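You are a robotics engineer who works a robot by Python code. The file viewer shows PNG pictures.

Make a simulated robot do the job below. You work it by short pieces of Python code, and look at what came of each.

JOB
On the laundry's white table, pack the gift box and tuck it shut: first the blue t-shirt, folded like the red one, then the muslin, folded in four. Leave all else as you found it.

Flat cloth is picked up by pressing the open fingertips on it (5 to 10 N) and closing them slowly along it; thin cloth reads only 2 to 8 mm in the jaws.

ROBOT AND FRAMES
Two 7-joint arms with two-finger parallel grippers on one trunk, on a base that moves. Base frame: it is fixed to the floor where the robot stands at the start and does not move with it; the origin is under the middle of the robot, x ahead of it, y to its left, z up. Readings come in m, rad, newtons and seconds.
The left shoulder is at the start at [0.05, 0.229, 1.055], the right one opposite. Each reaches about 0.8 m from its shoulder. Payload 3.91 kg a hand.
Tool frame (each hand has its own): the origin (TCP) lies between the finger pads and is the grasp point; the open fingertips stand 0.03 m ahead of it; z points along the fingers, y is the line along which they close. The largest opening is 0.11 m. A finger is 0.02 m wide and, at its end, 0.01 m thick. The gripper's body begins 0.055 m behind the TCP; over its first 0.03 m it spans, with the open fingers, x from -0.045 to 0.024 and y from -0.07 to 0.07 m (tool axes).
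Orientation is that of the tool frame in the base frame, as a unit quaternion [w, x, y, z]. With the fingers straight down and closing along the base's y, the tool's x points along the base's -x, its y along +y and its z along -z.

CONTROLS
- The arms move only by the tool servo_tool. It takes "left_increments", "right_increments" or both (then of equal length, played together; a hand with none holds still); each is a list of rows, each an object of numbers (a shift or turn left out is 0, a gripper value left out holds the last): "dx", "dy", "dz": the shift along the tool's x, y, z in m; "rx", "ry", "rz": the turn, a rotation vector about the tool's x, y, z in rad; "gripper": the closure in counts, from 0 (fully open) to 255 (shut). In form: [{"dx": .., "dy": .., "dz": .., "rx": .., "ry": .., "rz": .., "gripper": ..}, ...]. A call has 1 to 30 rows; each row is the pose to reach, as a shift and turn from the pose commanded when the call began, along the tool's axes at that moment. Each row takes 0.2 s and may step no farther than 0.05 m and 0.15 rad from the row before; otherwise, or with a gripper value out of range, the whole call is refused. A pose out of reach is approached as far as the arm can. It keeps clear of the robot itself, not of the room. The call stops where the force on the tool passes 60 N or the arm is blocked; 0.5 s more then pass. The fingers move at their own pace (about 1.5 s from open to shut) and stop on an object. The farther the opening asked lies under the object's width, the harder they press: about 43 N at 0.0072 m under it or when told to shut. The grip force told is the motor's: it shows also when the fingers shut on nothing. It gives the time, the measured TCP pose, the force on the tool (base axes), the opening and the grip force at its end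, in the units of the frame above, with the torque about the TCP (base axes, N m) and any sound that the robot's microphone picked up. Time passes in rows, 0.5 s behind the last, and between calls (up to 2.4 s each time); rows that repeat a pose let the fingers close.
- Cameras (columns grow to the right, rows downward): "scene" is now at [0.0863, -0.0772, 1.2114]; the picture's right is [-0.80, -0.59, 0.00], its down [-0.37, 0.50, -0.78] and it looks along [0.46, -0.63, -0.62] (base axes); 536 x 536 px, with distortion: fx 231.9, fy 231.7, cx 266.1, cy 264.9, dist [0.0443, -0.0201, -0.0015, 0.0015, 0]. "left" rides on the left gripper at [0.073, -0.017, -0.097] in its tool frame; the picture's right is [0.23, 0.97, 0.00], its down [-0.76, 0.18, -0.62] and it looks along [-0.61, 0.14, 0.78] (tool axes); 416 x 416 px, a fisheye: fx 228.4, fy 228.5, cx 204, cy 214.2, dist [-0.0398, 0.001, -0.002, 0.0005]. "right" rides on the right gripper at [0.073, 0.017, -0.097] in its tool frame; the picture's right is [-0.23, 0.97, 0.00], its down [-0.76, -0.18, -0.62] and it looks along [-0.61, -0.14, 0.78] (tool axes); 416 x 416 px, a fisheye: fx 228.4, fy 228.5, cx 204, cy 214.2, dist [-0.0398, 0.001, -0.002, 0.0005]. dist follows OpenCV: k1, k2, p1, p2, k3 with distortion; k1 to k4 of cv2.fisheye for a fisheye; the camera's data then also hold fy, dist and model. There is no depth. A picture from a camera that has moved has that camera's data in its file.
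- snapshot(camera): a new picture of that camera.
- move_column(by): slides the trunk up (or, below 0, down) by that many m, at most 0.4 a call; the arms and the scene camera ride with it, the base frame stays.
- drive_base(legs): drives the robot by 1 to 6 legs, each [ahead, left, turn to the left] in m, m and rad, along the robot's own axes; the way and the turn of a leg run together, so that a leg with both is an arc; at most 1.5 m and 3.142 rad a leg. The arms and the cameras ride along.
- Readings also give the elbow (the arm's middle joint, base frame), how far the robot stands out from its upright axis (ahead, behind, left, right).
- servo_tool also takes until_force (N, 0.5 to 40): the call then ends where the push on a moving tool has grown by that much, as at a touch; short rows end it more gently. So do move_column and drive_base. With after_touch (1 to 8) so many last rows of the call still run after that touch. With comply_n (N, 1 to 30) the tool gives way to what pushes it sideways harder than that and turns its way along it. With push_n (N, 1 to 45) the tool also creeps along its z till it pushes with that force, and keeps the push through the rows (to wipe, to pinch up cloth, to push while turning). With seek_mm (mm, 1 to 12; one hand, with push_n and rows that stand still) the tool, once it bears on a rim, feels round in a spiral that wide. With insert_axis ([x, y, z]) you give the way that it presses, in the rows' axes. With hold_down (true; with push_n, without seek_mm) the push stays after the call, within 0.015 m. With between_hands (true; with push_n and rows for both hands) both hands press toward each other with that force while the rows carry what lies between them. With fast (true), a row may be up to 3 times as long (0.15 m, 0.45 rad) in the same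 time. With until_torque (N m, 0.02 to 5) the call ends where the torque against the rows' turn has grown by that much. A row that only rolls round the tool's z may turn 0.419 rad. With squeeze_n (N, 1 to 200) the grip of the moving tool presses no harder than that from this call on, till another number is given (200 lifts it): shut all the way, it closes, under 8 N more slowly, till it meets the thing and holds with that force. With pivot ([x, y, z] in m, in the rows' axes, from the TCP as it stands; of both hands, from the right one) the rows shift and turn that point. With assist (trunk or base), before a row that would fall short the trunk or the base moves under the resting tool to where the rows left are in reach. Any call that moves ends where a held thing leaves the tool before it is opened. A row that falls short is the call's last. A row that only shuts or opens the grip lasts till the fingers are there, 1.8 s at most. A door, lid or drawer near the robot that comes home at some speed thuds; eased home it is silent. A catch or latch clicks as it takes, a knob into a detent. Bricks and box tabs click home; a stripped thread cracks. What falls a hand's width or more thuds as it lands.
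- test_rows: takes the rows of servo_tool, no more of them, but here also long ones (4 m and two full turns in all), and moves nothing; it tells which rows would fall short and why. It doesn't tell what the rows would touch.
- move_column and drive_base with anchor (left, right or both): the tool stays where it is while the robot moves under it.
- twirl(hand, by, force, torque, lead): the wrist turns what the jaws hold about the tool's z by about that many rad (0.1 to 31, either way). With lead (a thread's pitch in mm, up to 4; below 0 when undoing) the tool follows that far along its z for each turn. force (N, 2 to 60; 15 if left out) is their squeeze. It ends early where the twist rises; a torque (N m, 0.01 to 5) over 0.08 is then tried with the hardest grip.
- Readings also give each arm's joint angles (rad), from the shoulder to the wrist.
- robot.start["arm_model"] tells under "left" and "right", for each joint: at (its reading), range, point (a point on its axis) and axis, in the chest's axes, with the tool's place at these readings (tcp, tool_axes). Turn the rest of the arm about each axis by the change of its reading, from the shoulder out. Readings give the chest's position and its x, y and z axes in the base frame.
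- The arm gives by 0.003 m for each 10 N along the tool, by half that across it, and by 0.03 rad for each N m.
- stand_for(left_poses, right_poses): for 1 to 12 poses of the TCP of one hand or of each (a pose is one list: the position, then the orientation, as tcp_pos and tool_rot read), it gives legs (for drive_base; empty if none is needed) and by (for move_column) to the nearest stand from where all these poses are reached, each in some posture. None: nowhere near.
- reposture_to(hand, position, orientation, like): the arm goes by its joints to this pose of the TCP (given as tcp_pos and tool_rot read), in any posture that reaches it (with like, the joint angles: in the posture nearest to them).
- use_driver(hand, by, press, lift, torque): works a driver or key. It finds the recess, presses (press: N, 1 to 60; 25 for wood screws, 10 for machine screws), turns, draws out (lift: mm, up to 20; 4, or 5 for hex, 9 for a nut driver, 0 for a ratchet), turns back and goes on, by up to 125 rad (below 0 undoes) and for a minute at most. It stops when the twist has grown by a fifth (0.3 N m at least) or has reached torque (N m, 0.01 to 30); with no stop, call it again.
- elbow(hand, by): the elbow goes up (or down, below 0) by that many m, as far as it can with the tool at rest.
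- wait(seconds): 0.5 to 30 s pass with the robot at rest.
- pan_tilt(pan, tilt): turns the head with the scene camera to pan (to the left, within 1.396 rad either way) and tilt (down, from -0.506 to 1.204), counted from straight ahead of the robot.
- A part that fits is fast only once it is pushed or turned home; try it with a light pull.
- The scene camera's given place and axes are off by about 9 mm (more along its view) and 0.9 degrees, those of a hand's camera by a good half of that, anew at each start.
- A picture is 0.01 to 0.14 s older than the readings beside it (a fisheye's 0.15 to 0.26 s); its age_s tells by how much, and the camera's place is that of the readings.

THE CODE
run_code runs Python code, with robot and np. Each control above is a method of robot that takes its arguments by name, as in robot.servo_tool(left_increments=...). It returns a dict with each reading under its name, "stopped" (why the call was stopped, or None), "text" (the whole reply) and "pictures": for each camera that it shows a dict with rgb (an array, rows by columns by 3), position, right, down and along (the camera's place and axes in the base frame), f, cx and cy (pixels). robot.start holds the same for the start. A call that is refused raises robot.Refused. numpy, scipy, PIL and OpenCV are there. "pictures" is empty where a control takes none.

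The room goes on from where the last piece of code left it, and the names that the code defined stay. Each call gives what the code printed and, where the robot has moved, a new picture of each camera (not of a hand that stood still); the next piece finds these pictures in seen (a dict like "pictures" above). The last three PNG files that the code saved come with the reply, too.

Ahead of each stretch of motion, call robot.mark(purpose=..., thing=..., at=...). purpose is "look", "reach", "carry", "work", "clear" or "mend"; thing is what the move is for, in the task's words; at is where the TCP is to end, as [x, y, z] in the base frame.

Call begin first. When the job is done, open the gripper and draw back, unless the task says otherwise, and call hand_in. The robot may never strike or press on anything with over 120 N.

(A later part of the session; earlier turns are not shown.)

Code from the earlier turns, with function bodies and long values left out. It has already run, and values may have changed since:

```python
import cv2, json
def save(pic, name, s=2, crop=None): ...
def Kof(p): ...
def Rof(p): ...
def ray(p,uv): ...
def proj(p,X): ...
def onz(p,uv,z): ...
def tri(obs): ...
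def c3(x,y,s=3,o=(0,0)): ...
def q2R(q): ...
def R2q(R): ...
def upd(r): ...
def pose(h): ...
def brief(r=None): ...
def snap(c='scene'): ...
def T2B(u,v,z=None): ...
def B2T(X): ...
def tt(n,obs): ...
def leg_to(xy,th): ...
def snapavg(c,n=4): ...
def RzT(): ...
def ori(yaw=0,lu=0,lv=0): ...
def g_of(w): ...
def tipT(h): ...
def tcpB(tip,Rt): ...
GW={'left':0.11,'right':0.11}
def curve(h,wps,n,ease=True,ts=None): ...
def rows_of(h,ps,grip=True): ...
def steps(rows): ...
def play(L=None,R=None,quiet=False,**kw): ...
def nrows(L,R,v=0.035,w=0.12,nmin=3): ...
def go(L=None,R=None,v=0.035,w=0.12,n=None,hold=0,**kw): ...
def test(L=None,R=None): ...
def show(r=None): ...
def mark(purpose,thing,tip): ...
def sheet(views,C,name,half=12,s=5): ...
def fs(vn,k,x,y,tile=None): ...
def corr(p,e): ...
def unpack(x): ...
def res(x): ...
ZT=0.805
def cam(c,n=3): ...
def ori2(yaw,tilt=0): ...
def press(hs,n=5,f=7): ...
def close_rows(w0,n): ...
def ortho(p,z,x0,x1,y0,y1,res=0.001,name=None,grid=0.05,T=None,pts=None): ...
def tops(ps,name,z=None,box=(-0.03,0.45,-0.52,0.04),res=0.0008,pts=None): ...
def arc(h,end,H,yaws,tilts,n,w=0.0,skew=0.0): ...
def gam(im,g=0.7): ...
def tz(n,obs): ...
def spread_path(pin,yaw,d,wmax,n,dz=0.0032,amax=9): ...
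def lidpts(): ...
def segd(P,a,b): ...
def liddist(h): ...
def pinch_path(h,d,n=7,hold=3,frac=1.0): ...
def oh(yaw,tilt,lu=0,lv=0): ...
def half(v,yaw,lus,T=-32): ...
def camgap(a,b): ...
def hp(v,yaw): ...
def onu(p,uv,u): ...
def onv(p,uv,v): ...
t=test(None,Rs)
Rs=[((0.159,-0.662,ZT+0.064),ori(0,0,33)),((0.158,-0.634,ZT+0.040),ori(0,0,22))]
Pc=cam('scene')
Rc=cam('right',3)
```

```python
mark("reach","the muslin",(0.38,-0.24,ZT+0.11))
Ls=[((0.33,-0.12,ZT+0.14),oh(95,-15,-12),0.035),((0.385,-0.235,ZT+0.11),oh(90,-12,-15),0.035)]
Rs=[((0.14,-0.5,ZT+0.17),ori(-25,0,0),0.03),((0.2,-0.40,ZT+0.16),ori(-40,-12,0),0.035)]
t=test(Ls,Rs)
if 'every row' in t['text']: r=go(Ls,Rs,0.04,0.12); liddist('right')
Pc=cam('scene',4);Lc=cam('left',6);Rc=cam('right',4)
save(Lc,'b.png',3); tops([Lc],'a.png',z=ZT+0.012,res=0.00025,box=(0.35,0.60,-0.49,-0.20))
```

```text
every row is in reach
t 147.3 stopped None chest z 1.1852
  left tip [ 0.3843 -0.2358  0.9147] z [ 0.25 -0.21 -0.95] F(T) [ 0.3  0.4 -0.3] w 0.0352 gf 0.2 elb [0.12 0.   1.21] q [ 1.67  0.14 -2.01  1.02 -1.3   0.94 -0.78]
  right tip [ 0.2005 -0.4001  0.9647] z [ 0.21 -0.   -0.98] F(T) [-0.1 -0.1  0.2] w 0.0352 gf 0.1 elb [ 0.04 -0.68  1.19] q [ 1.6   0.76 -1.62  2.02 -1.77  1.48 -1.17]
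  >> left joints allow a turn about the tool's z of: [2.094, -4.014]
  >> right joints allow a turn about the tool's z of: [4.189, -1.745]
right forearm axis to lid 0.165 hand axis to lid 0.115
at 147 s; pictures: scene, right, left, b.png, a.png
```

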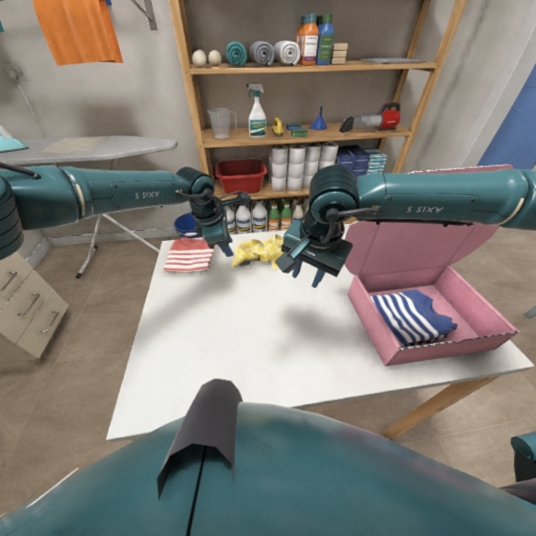

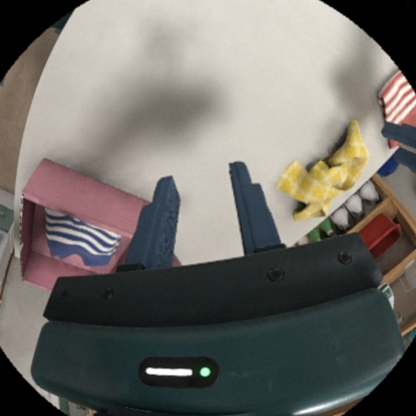

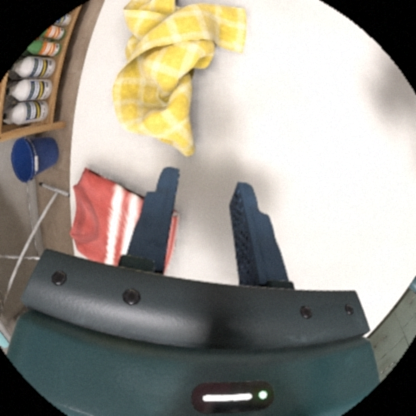

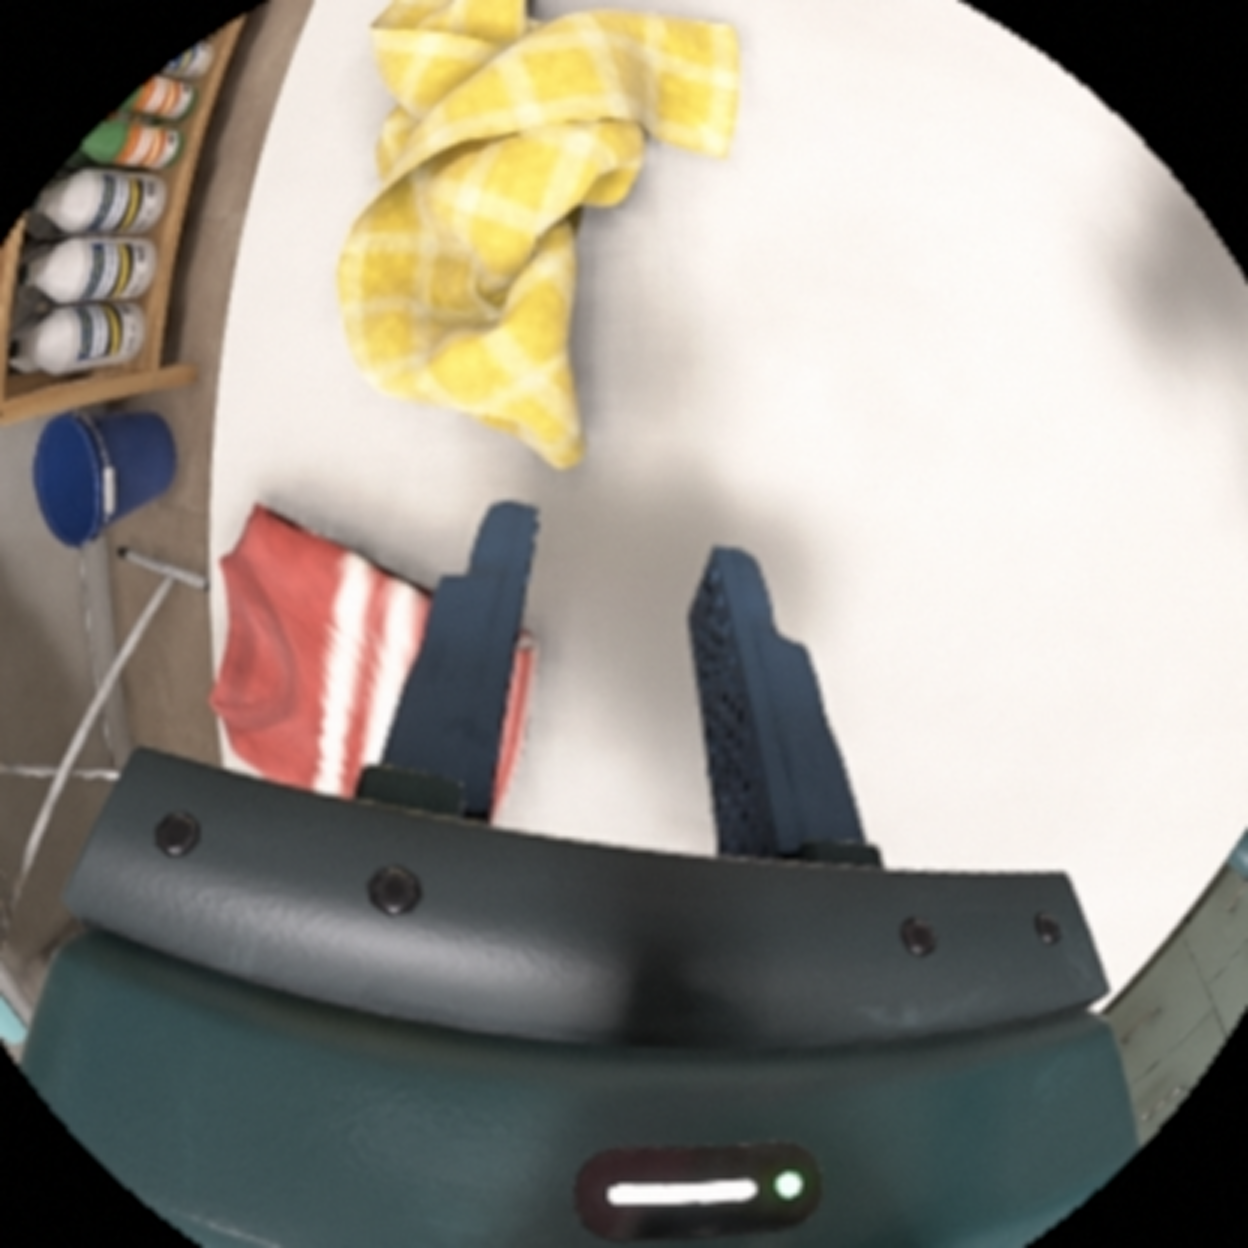

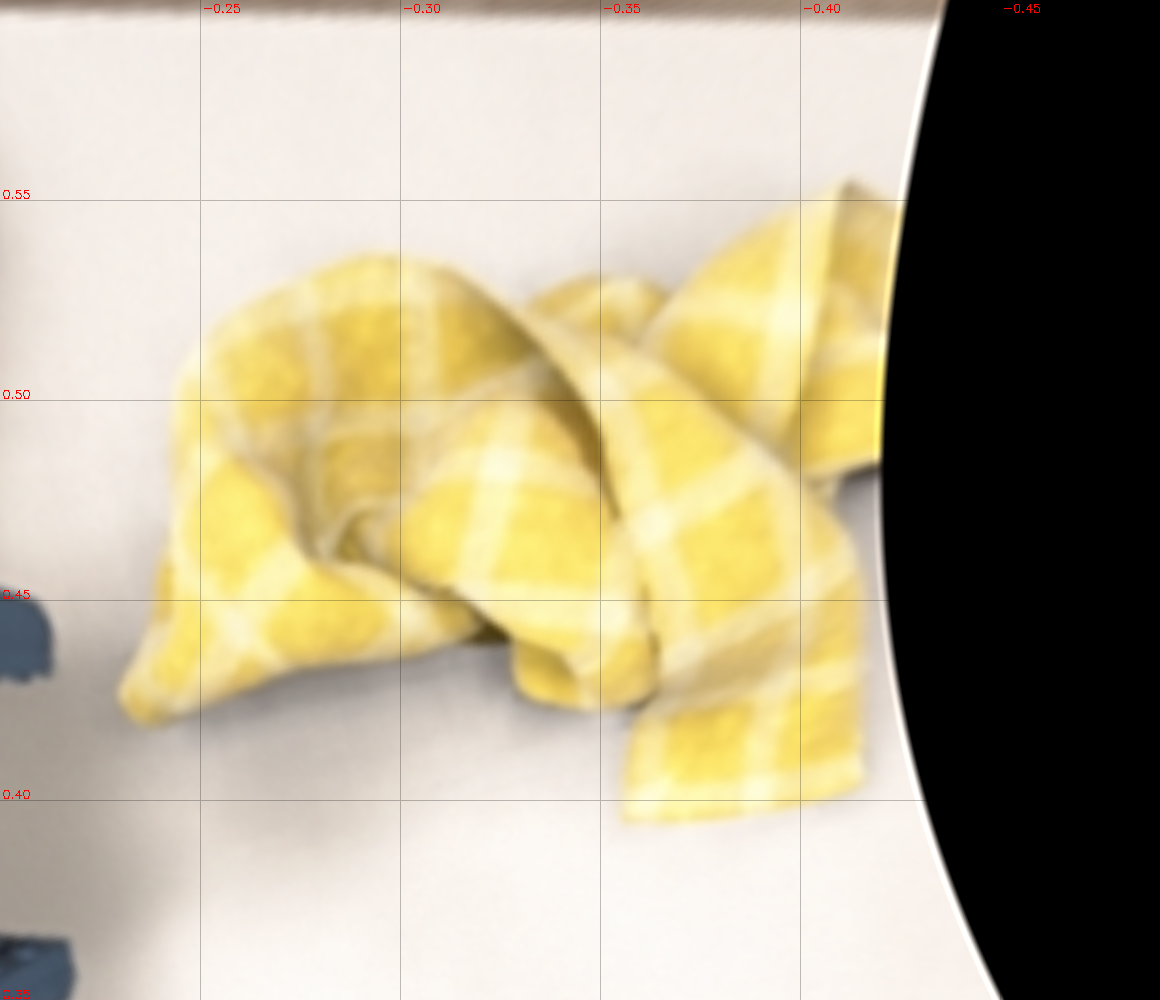

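```python
mark("reach","a corner of the muslin",(0.41,-0.373,ZT+0.03))
Ls=[((0.30,-0.13,ZT+0.13),oh(90,-20,-10),0.03),((0.24,-0.08,ZT+0.13),oh(90,-28,0),0.03)]
Rs=[((0.26,-0.35,ZT+0.15),ori(-100,-15,0),0.03),((0.36,-0.36,ZT+0.09),ori(-165,-26,3),0.024),((0.403,-0.373,ZT+0.035),oh(-186,-30),0.024)]
n=nrows(Ls,Rs,0.04,0.14);print(n)
t=test(curve('left',Ls,n),curve('right',Rs,n))
if 'every row' in t['text']: r=go(Ls,Rs,n=n); liddist('right')
Pc=cam('scene',2);Rc=cam('right',4)
save(Rc,'b.png',3,(0,0,416,280)); tops([Rc],'a.png',z=ZT+0.003,res=0.0002,box=(0.36,0.52,-0.47,-0.28),pts=[tipT('right')[0]])
```

```text
24
every row is in reach
t 152.6 stopped None chest z 1.1859
  left tip [ 0.2395 -0.0801  0.9346] z [ 0.   -0.47 -0.88] F(T) [ 0.6  0.6 -0.3] w 0.03 gf 0.0 elb [0.02 0.21 1.21] q [ 1.72  0.89 -1.96  1.68 -1.08  0.98 -0.99]
  right tip [ 0.4027 -0.3725  0.8406] z [ 0.5  -0.05 -0.86] F(T) [0.1 0.3 0.1] w 0.0241 gf 0.1 elb [ 0.08 -0.57  1.08] q [ 1.21  0.36 -1.48  1.22 -2.34  1.14  1.1 ]
  >> left joints allow a turn about the tool's z of: [2.094, -4.189]
  >> right joints allow a turn about the tool's z of: [2.269, -4.363]
right forearm axis to lid 0.073 hand axis to lid 0.143
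at 153 s; pictures: scene, right, left, b.png, a.png
```

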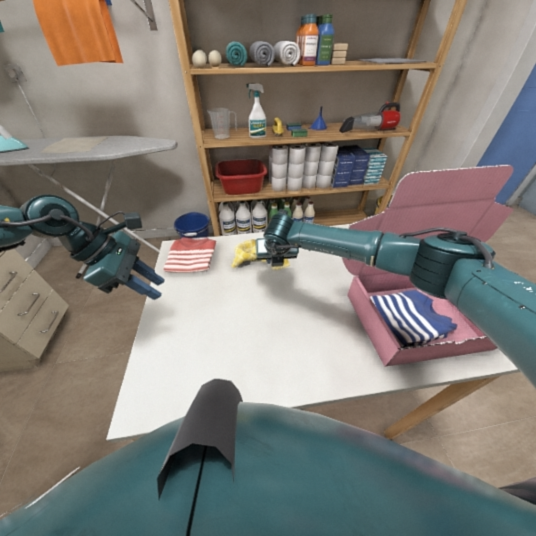

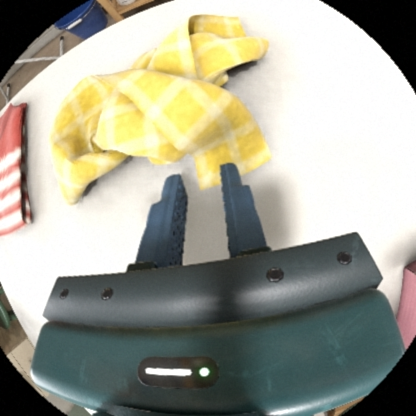

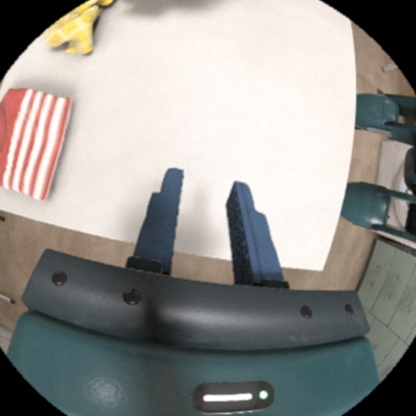

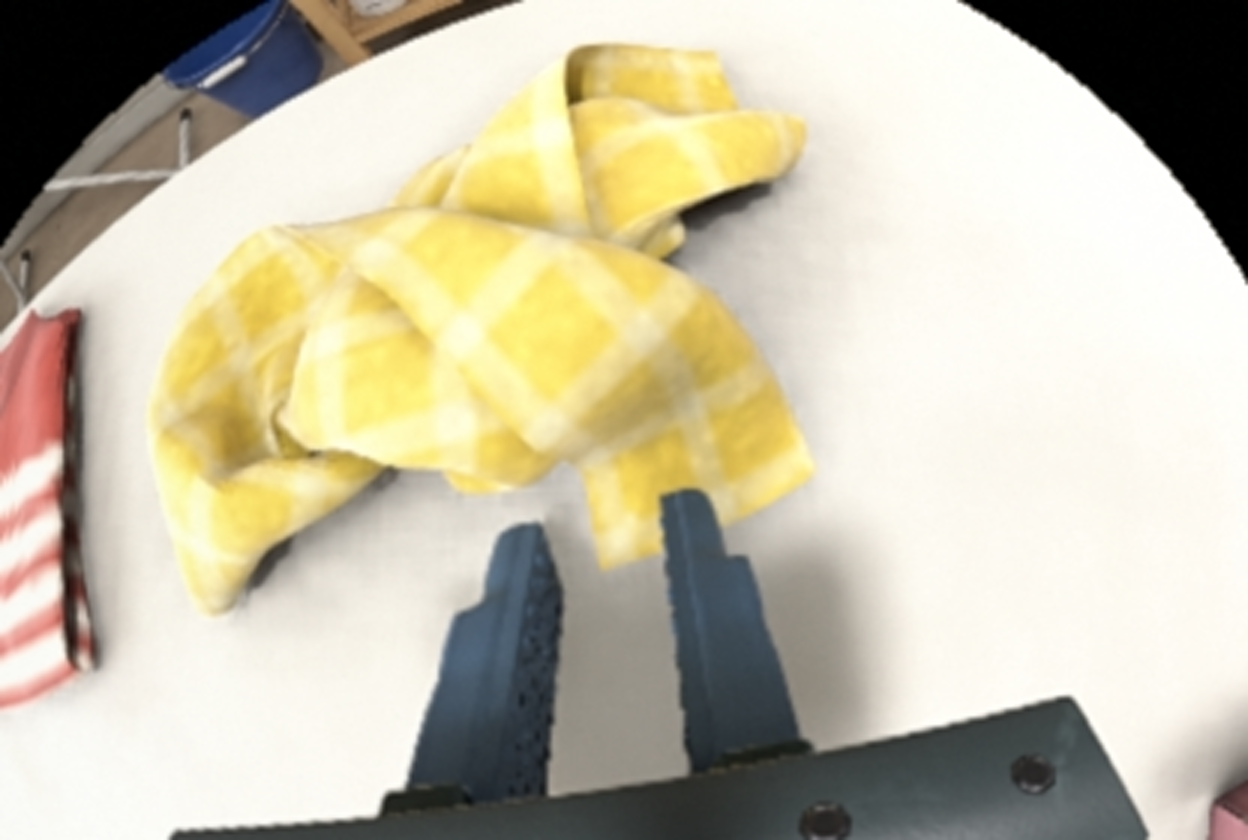

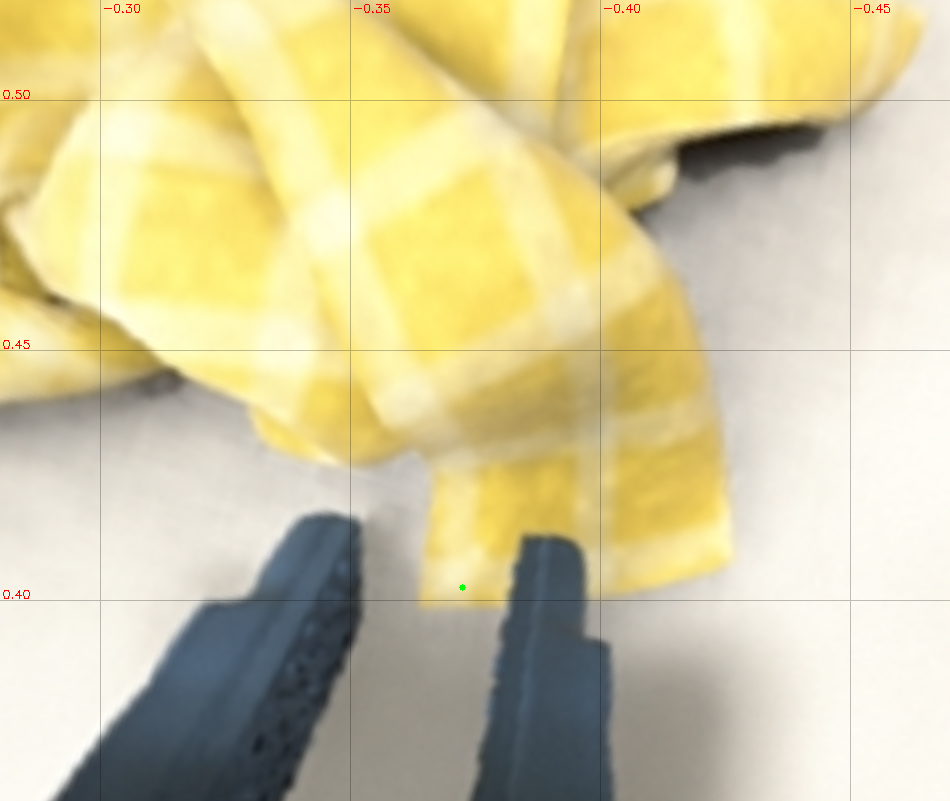

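```python
r=go(None,[((0.409,-0.382,ZT+0.012),oh(-186,-30))],0.012,0.1)
r=press(('right',),6,8); show(); liddist('right')
save(cam('right',2),'a.png',4,(100,60,340,260))
if r['right_force'][2]>4.5:
    play(None,pinch_path('right',(-0.1,-1),6,1),push_n=8)
    save(cam('right',2),'b.png',4,(100,60,340,260))
```

```text
t 153.7 stopped None chest z 1.1859
  left tip [ 0.2396 -0.0802  0.9346] z [ 0.   -0.47 -0.88] F(T) [ 0.7  0.5 -0.3] w 0.03 gf 0.1 elb [0.02 0.21 1.21] q [ 1.72  0.89 -1.96  1.68 -1.08  0.98 -0.99]
  right tip [ 0.4092 -0.3819  0.817 ] z [ 0.5  -0.05 -0.86] F(T) [0.  0.2 0.3] w 0.0241 gf 0.1 elb [ 0.08 -0.57  1.07] q [ 1.18  0.35 -1.49  1.14 -2.35  1.07  1.07]
  >> right joints allow a turn about the tool's z of: [2.269, -4.363]
t 155.0 stopped None chest z 1.1861
  left tip [ 0.2391 -0.0802  0.9348] z [ 0.   -0.47 -0.88] F(T) [ 0.6  0.6 -0.3] w 0.03 gf 0.1 elb [0.02 0.21 1.21] q [ 1.72  0.89 -1.96  1.68 -1.08  0.98 -0.99]
  right tip [ 0.4143 -0.3819  0.8115] z [ 0.5  -0.05 -0.86] F(T) [-1.5 -0.2  6.9] w 0.0241 gf 0.1 elb [ 0.08 -0.56  1.07] q [ 1.17  0.33 -1.48  1.09 -2.35  1.05  1.05]
  >> right joints allow a turn about the tool's z of: [2.269, -4.363]
right forearm axis to lid 0.068 hand axis to lid 0.137
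t 161.5 stopped None chest z 1.186
  left tip [ 0.2393 -0.0802  0.9348] z [ 0.   -0.47 -0.88] F(T) [ 0.4  0.6 -0.2] w 0.03 gf 0.0 elb [0.02 0.21 1.21] q [ 1.72  0.89 -1.96  1.68 -1.08  0.98 -0.99]
  right tip [ 0.415  -0.3908  0.8114] z [ 0.51 -0.05 -0.86] F(T) [0.  1.1 8.5] w 0.0017 gf 13.2 elb [ 0.08 -0.57  1.07] q [ 1.17  0.35 -1.48  1.1  -2.35  1.04  1.04]
  >> right joints allow a turn about the tool's z of: [2.269, -4.363]
at 161 s; pictures: scene, right, a.png, b.png
```

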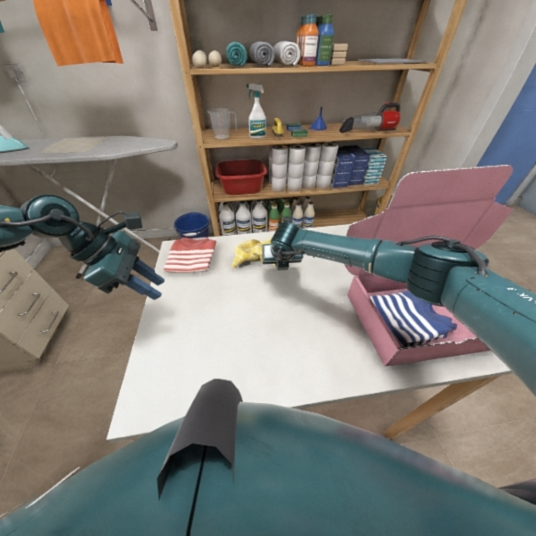

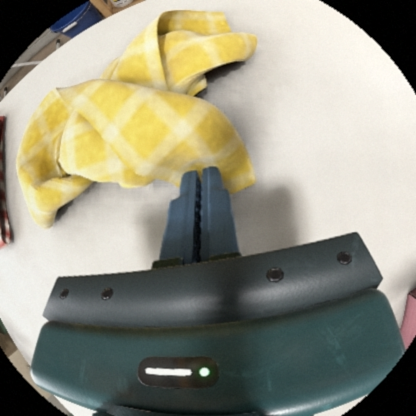

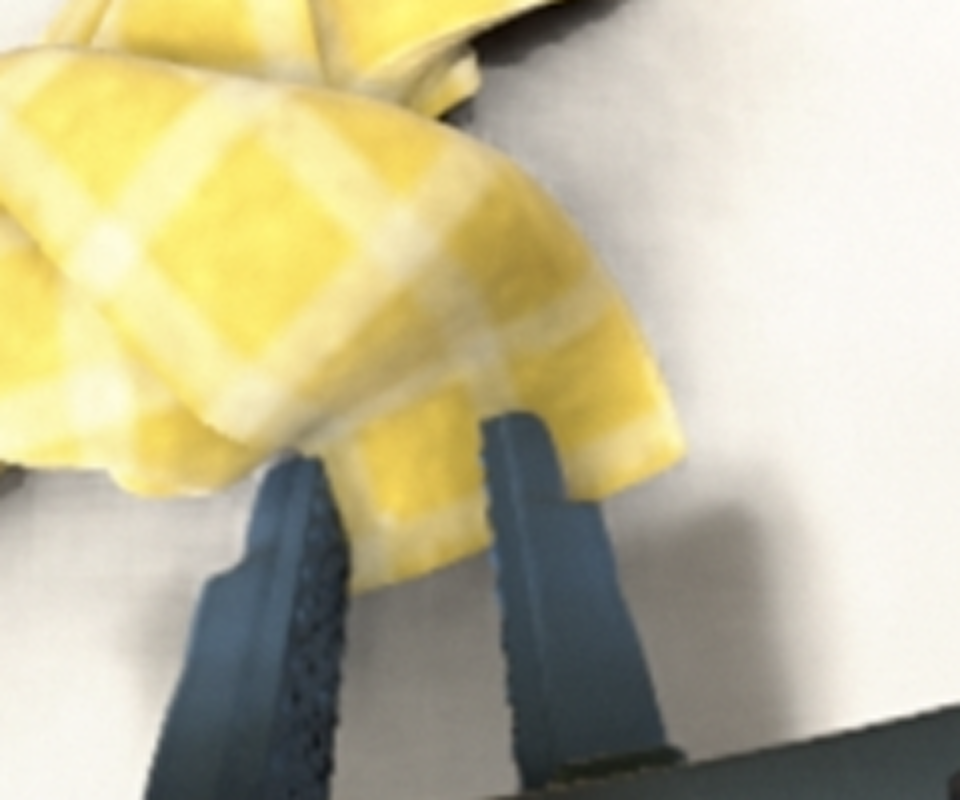

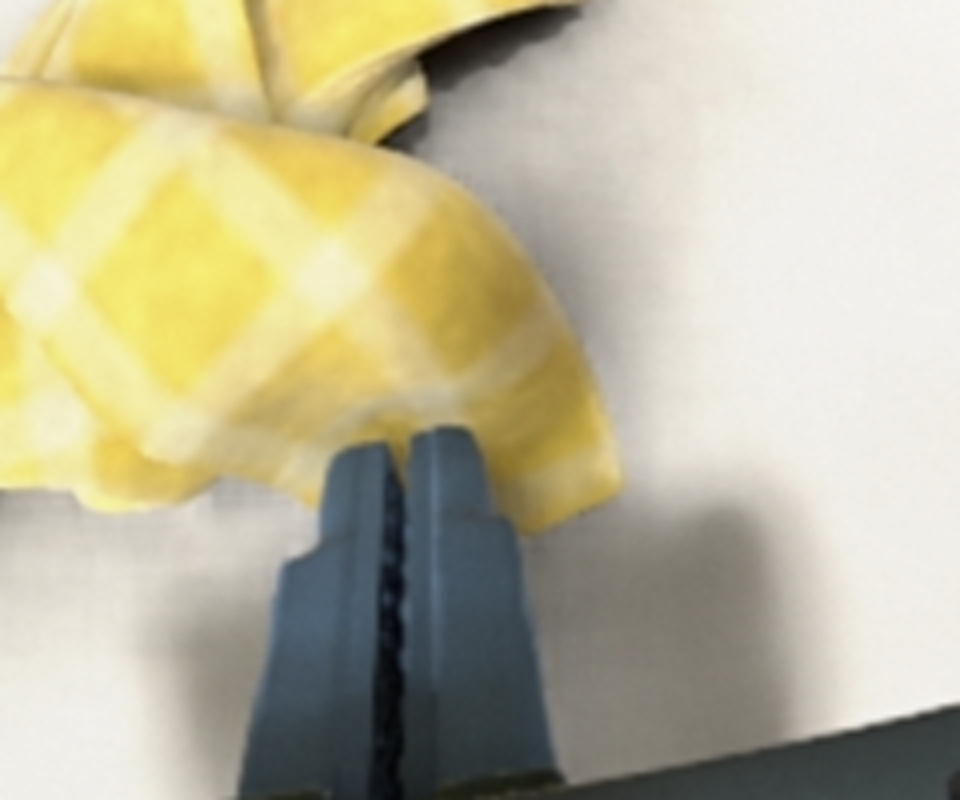

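```python
mark("carry","the muslin, to spread it",(0.25,-0.31,ZT+0.44))
r=go(None,[((0.41,-0.385,ZT+0.03),oh(-186,-30)),((0.40,-0.365,ZT+0.08),oh(-180,-32))],0.018,0.1)
save(cam('right',2),'a.png',2)
if r['right_width']>0.0008:
    Rs=[((0.36,-0.335,ZT+0.22),oh(-155,-36)),((0.29,-0.315,ZT+0.37),oh(-125,-44)),((0.25,-0.31,ZT+0.45),oh(-105,-50))]
    t=test(None,Rs)
    if 'every row' in t['text']: r=go(None,Rs,0.03,0.1); liddist('right')
Pc=cam('scene',3);Rc=cam('right',3);Lc=cam('left',3)
save(Pc,'b.png',4,(150,40,380,340)); save(np.hstack([Lc['rgb'],Rc['rgb']]),'c.png',1.7)
```

```text
t 163.2 stopped None chest z 1.1861
  left tip [ 0.2396 -0.0802  0.9346] z [ 0.   -0.47 -0.88] F(T) [ 0.5  0.5 -0.2] w 0.03 gf 0.1 elb [0.02 0.21 1.21] q [ 1.72  0.89 -1.96  1.68 -1.08  0.98 -0.99]
  right tip [ 0.4    -0.3667  0.8799] z [ 0.52  0.   -0.86] F(T) [-0.1 -0.   0.2] w 0.0017 gf 13.2 elb [ 0.08 -0.59  1.1 ] q [ 1.25  0.42 -1.45  1.32 -2.3   1.17  1.01]
  >> right joints allow a turn about the tool's z of: [2.443, -4.363]
every row is in reach
t 167.5 stopped None chest z 1.1865
  left tip [ 0.2397 -0.0802  0.9345] z [ 0.   -0.47 -0.88] F(T) [ 0.4  0.6 -0.1] w 0.03 gf 0.2 elb [0.02 0.21 1.21] q [ 1.72  0.89 -1.96  1.68 -1.08  0.98 -0.99]
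  right tip [ 0.2491 -0.3095  1.2544] z [ 0.2   0.74 -0.64] F(T) [-0.1 -0.4 -0.3] w 0.0017 gf 12.6 elb [ 0.06 -0.66  1.21] q [ 1.61  0.67 -0.93  1.62 -1.25  1.39 -0.25]
  >> right joints allow a turn about the tool's z of: [4.014, -2.793]
right forearm axis to lid 0.19 hand axis to lid 0.255
at 168 s; pictures: scene, right, a.png, b.png, c.png
```

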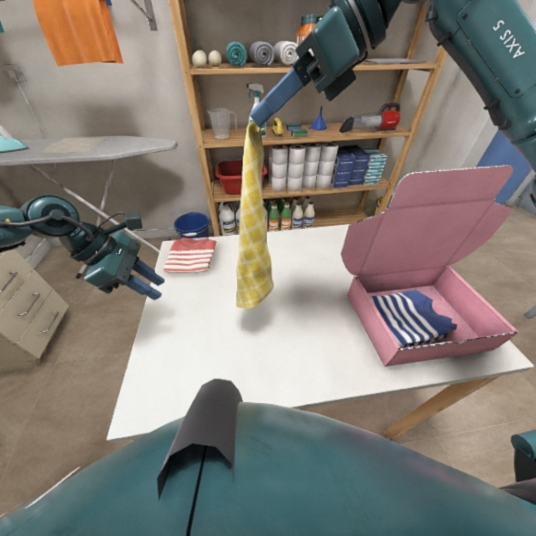

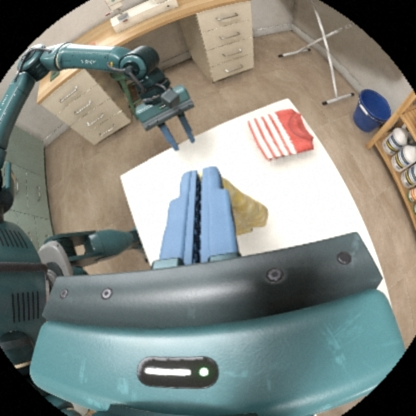

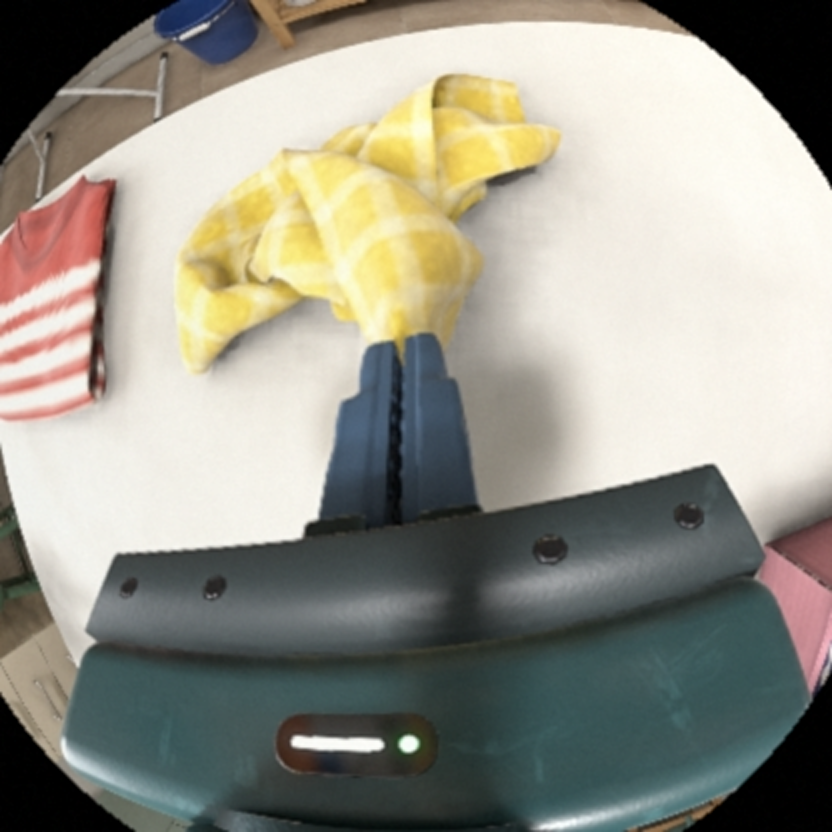

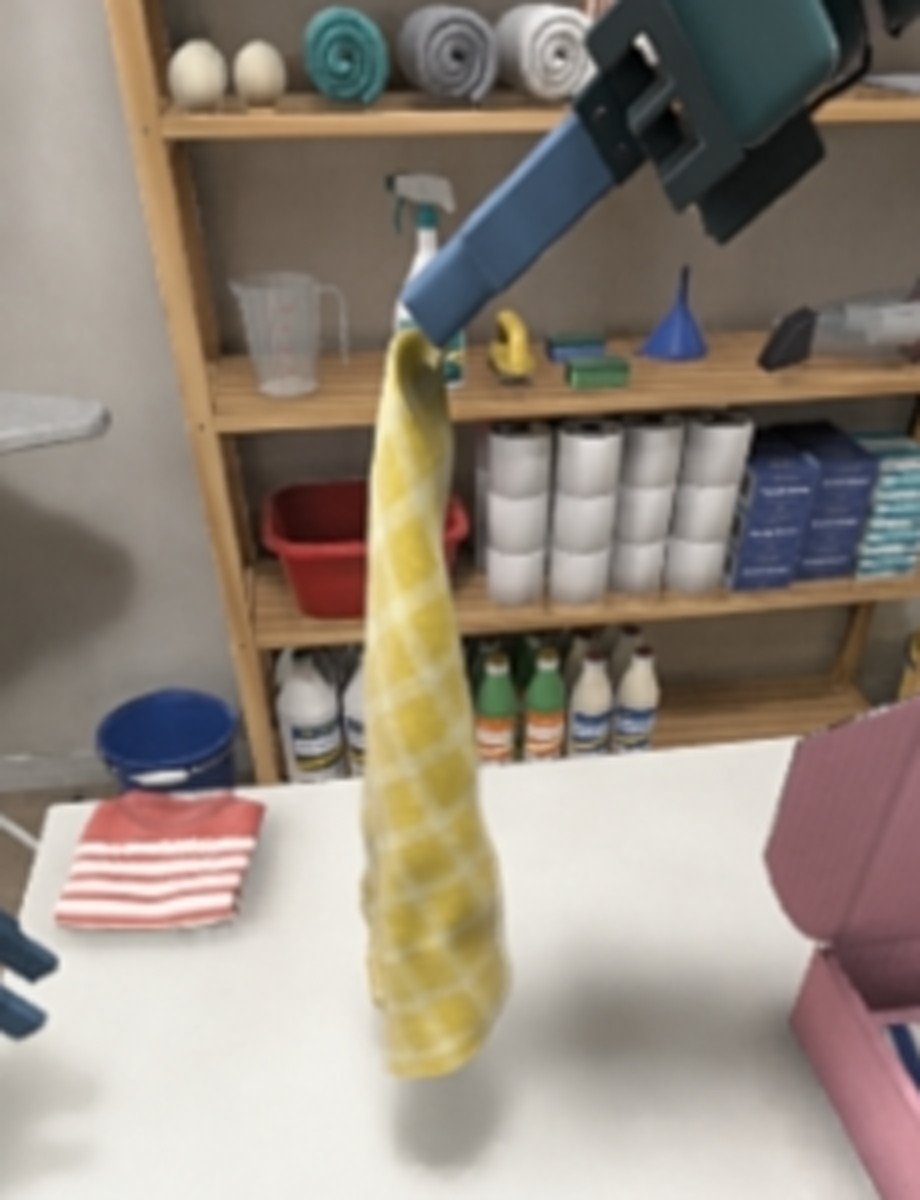

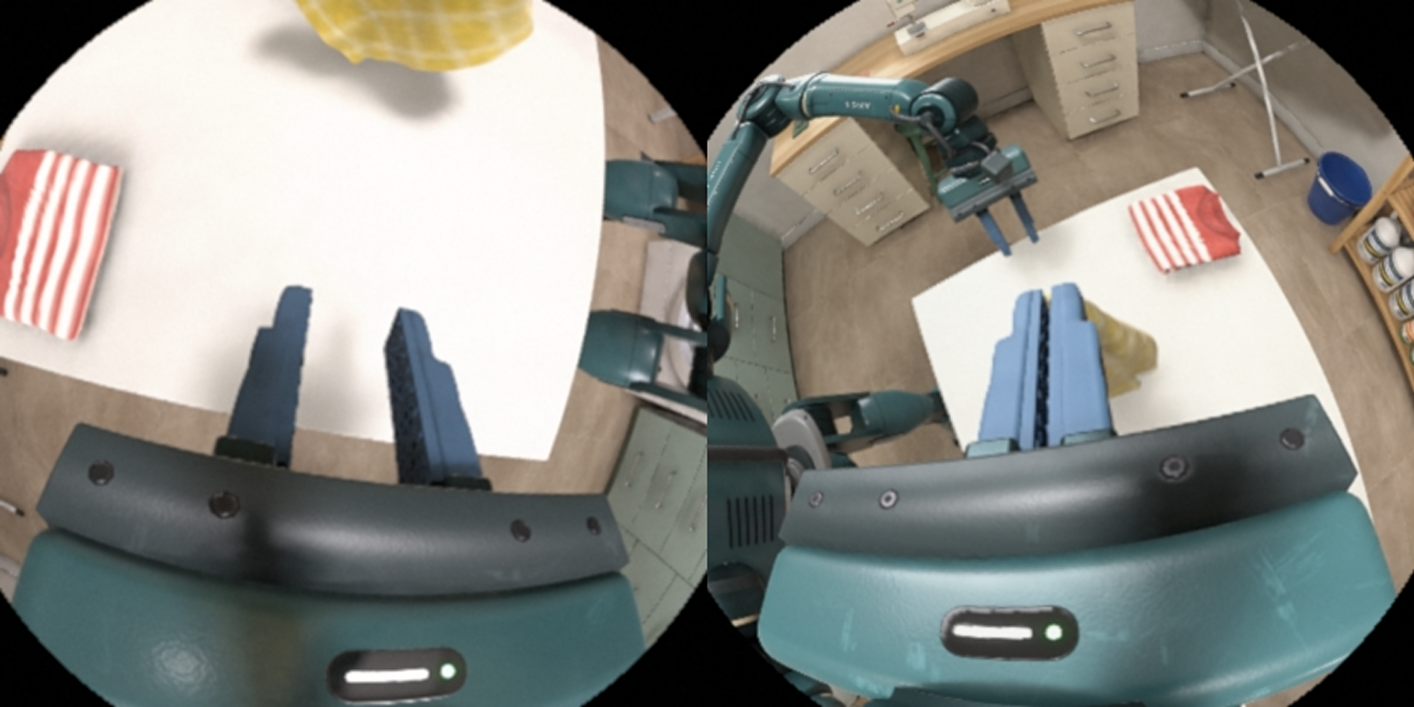

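```python
print(onu(Pc,c3(430,1078,4,(150,40)),0.22)-[0,0,ZT])
mark("reach","a second corner of the muslin",(0.26,-0.16,ZT+0.15))
Ls=[((0.26,-0.16,ZT+0.15),oh(90,-78,0),0.03)]
t=test(Ls,None)
if 'every row' in t['text']: r=go(Ls,None,0.03,0.14)
Pc=cam('scene',4);Lc=cam('left',4)
save(Lc,'a.png',4,(60,0,360,260));save(Pc,'b.png',8,(215,190,295,320))
```

```text
[ 0.22   -0.2929  0.0442]
every row is in reach
t 170.6 stopped None chest z 1.1863
  left tip [ 0.2603 -0.1593  0.9554] z [-0.   -0.98 -0.21] F(T) [0.4 0.7 0.4] w 0.03 gf 0.1 elb [0.01 0.19 1.09] q [ 1.13  0.83 -1.48  1.38 -0.31  0.97 -1.78]
  right tip [ 0.2494 -0.3093  1.2544] z [ 0.2   0.74 -0.64] F(T) [-0.   0.1 -0.1] w 0.0017 gf 12.4 elb [ 0.06 -0.66  1.21] q [ 1.61  0.67 -0.93  1.62 -1.25  1.39 -0.25]
  >> left joints allow a turn about the tool's z of: [1.396, -5.411]
at 171 s; pictures: scene, left, a.png, b.png
```

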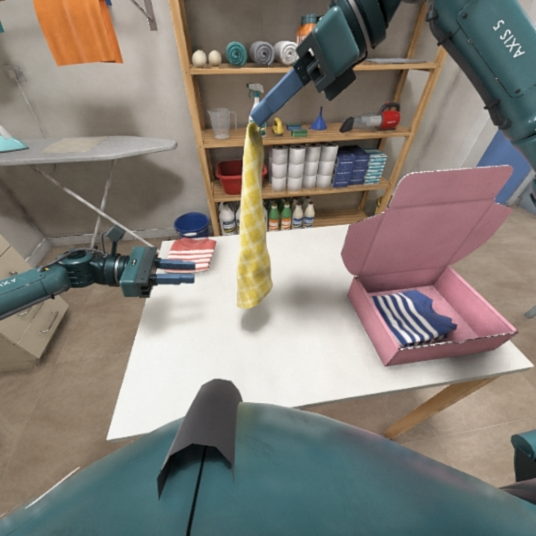

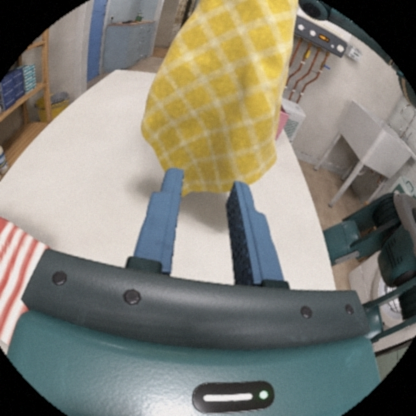

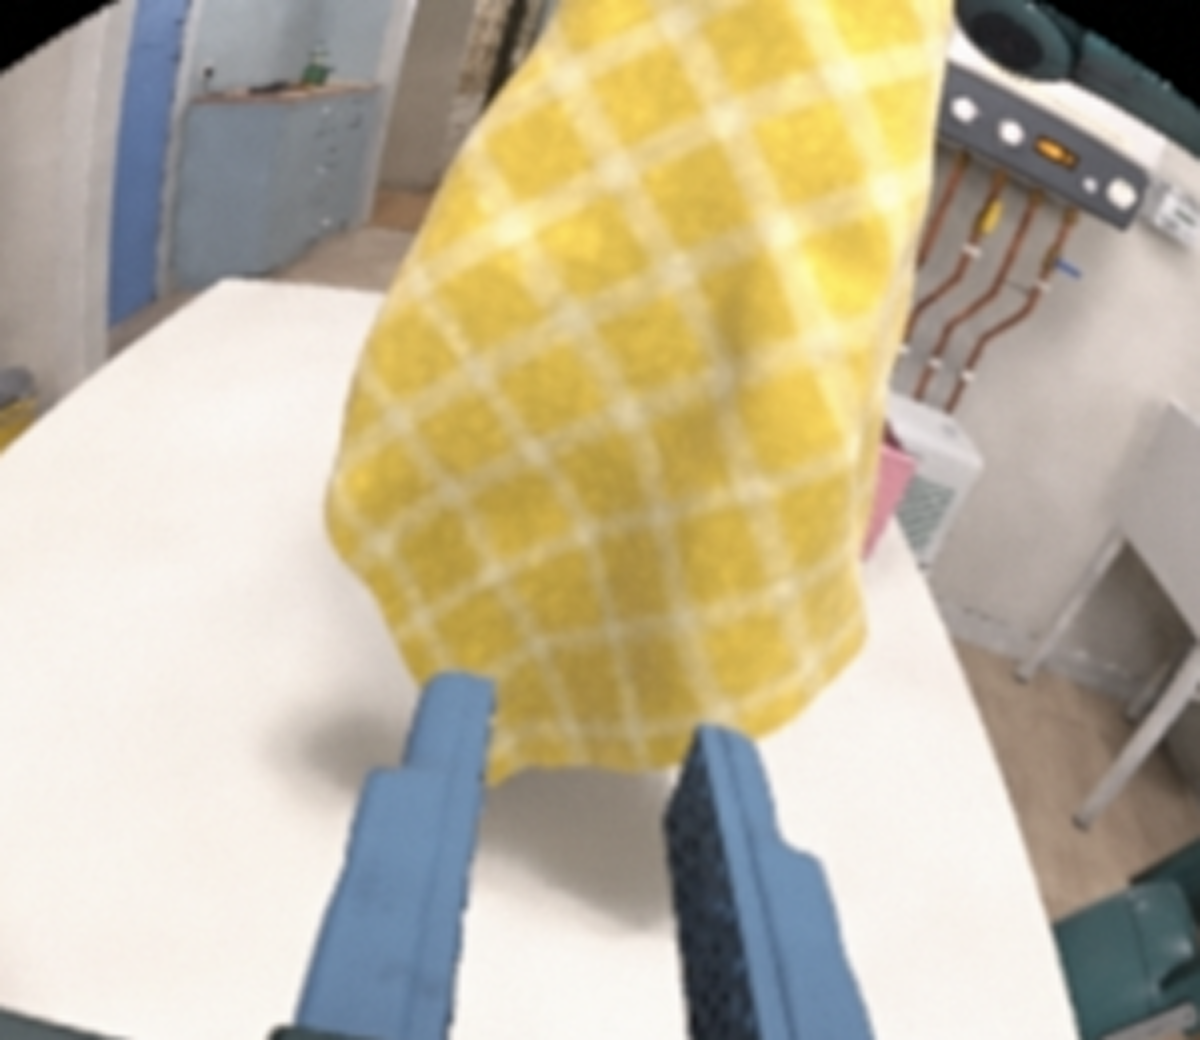

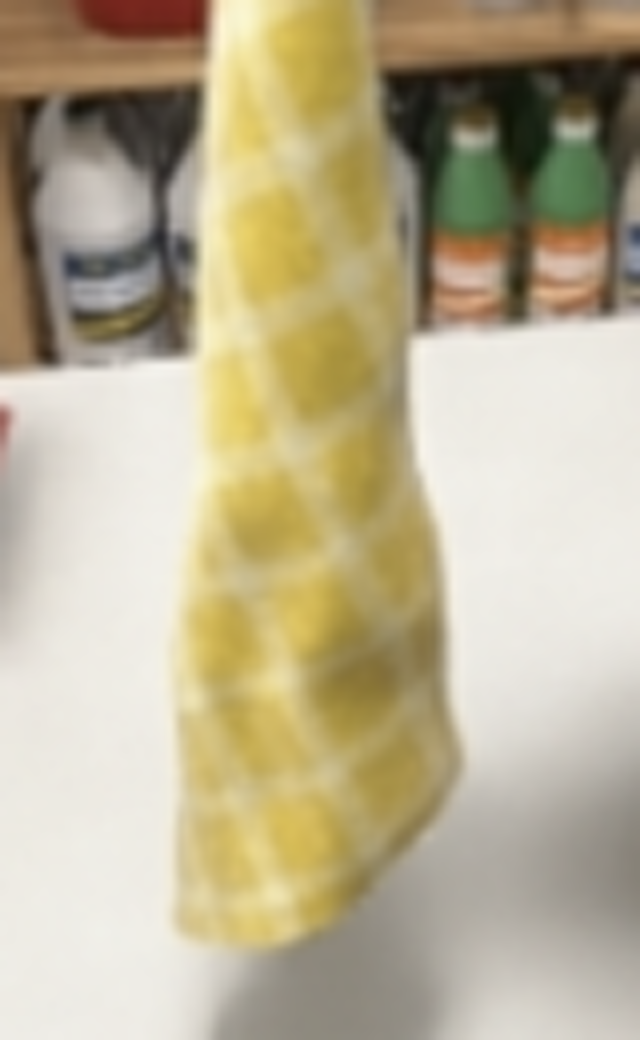

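```python
mark("work","turn the muslin's corners to the left hand",(0.25,-0.33,ZT+0.45))
R1s=[((0.25,-0.32,ZT+0.45),oh(-150,-42)),((0.25,-0.33,ZT+0.45),oh(-195,-35))]
R2s=[((0.25,-0.33,ZT+0.45),oh(-230,-28)),((0.25,-0.33,ZT+0.45),oh(-260,-20))]
t=test(None,R1s+R2s)
if 'every row' in t['text']: r=go(None,R1s,0.03,0.12)
Pc=cam('scene',4);Lc=cam('left',4)
save(Lc,'a.png',4,(60,0,360,260));save(Pc,'b.png',6,(190,110,330,330))
```

```text
every row is in reach
t 174.5 stopped None chest z 1.1849
  left tip [ 0.2602 -0.1597  0.9552] z [-0.   -0.98 -0.21] F(T) [0.3 0.6 0.2] w 0.03 gf 0.1 elb [0.01 0.19 1.09] q [ 1.13  0.84 -1.48  1.39 -0.31  0.96 -1.78]
  right tip [ 0.2502 -0.3302  1.2552] z [ 0.55 -0.15 -0.82] F(T) [-0.1  0.1 -0.4] w 0.0017 gf 13.3 elb [ 0.05 -0.58  1.35] q [ 2.18  0.38 -1.5   1.64 -1.6   1.79  1.47]
  >> right joints allow a turn about the tool's z of: [1.571, -4.363]
at 175 s; pictures: scene, right, a.png, b.png
```

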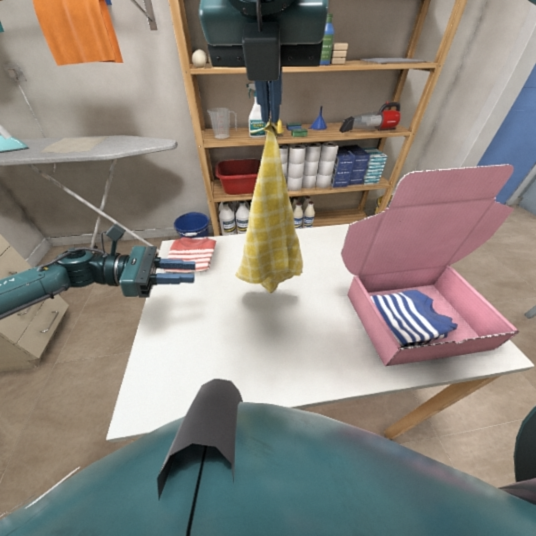

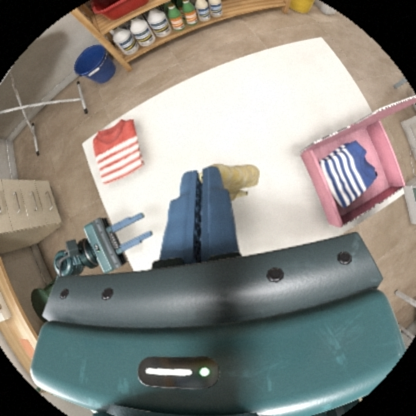

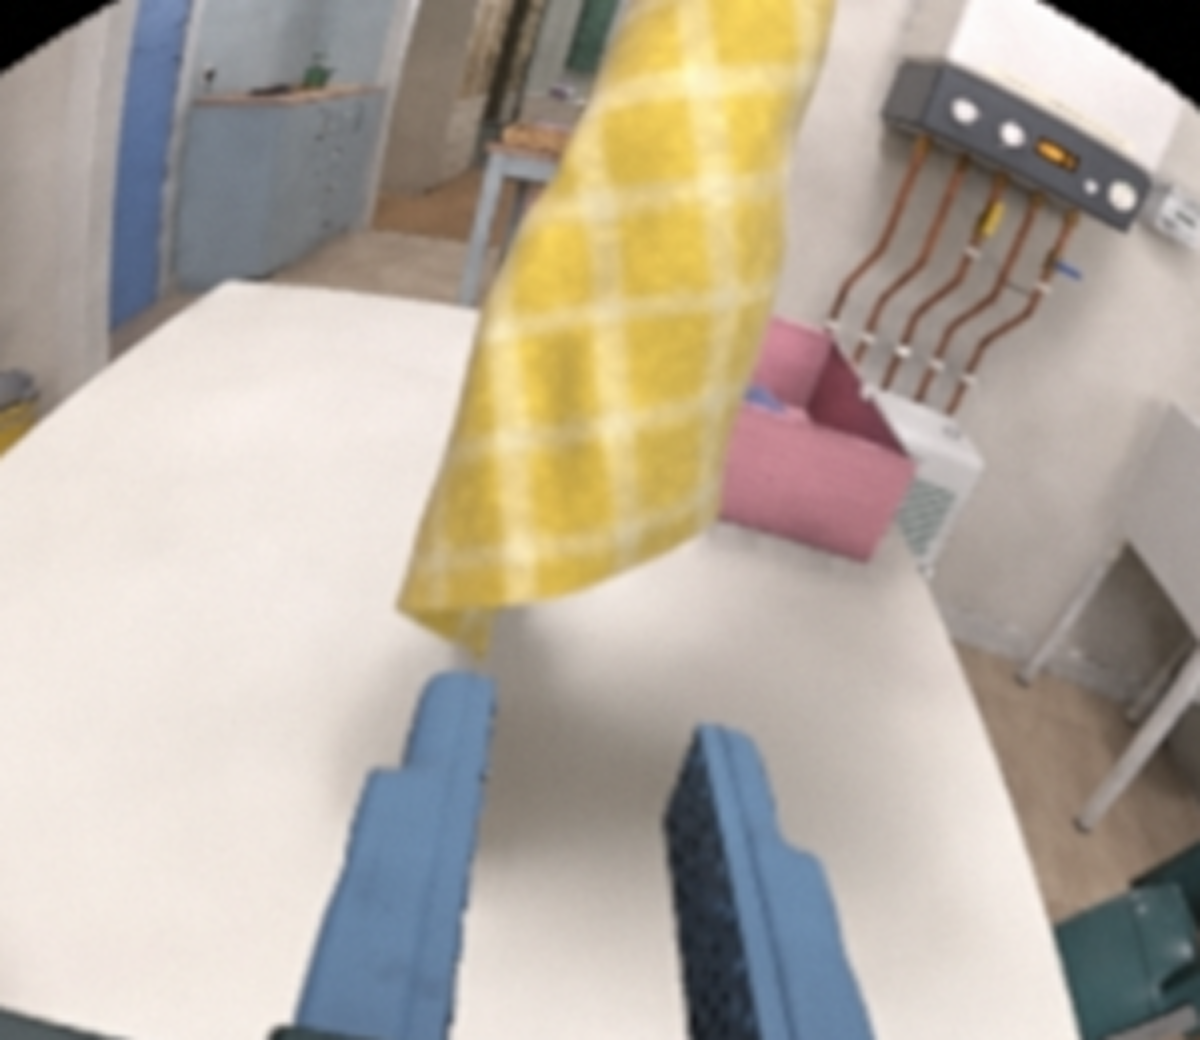

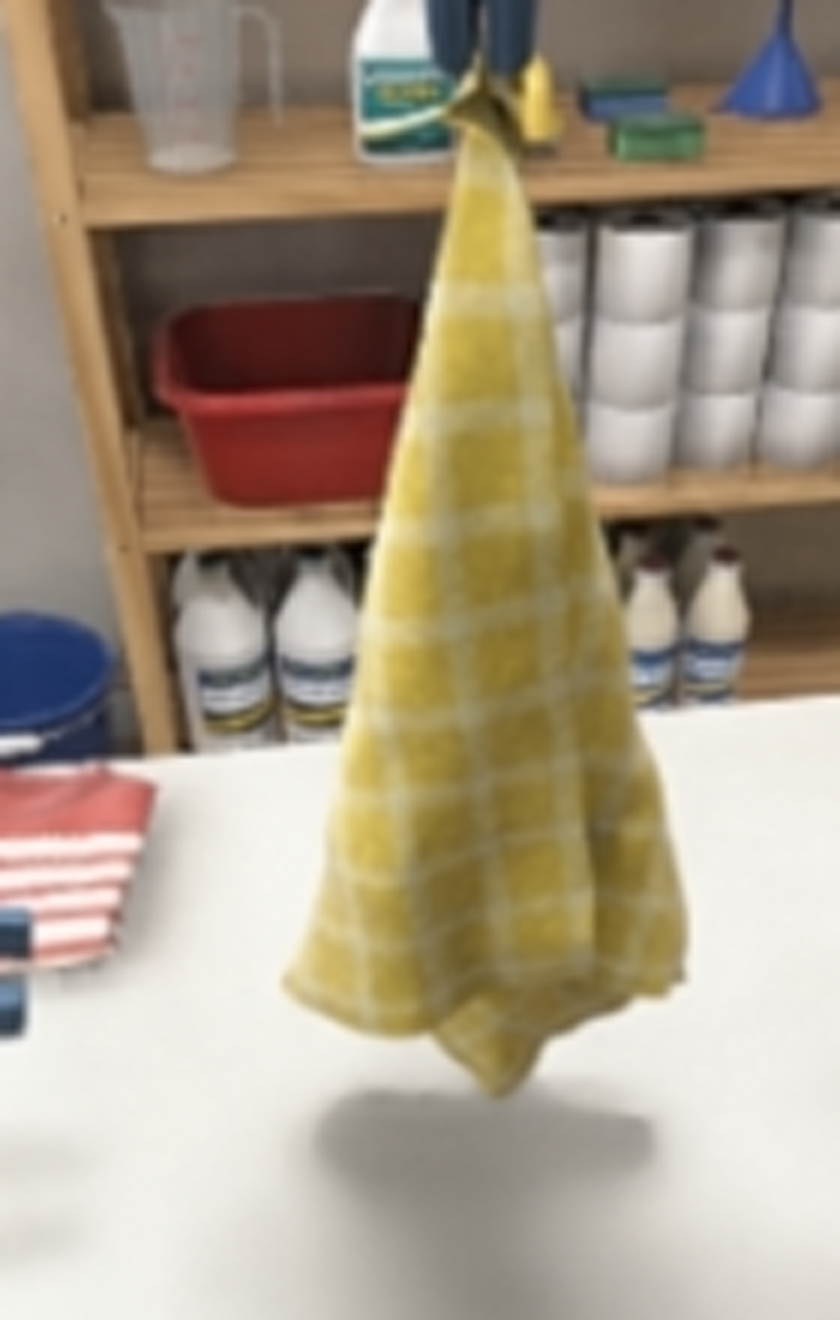

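```python
Pc=cam('scene',10);Rc=cam('right',10);Lc=cam('left',6)
def enh(im):
    lab=cv2.cvtColor(im,cv2.COLOR_RGB2LAB); lab[...,0]=cv2.createCLAHE(3.0,(8,8)).apply(lab[...,0]); return cv2.cvtColor(lab,cv2.COLOR_LAB2RGB)
save(enh(Pc['rgb']),'a.png',12,(230,200,315,300)); save(Rc,'b.png',12,(195,145,275,215))
```

```text
at 175 s; pictures: a.png, b.png
```

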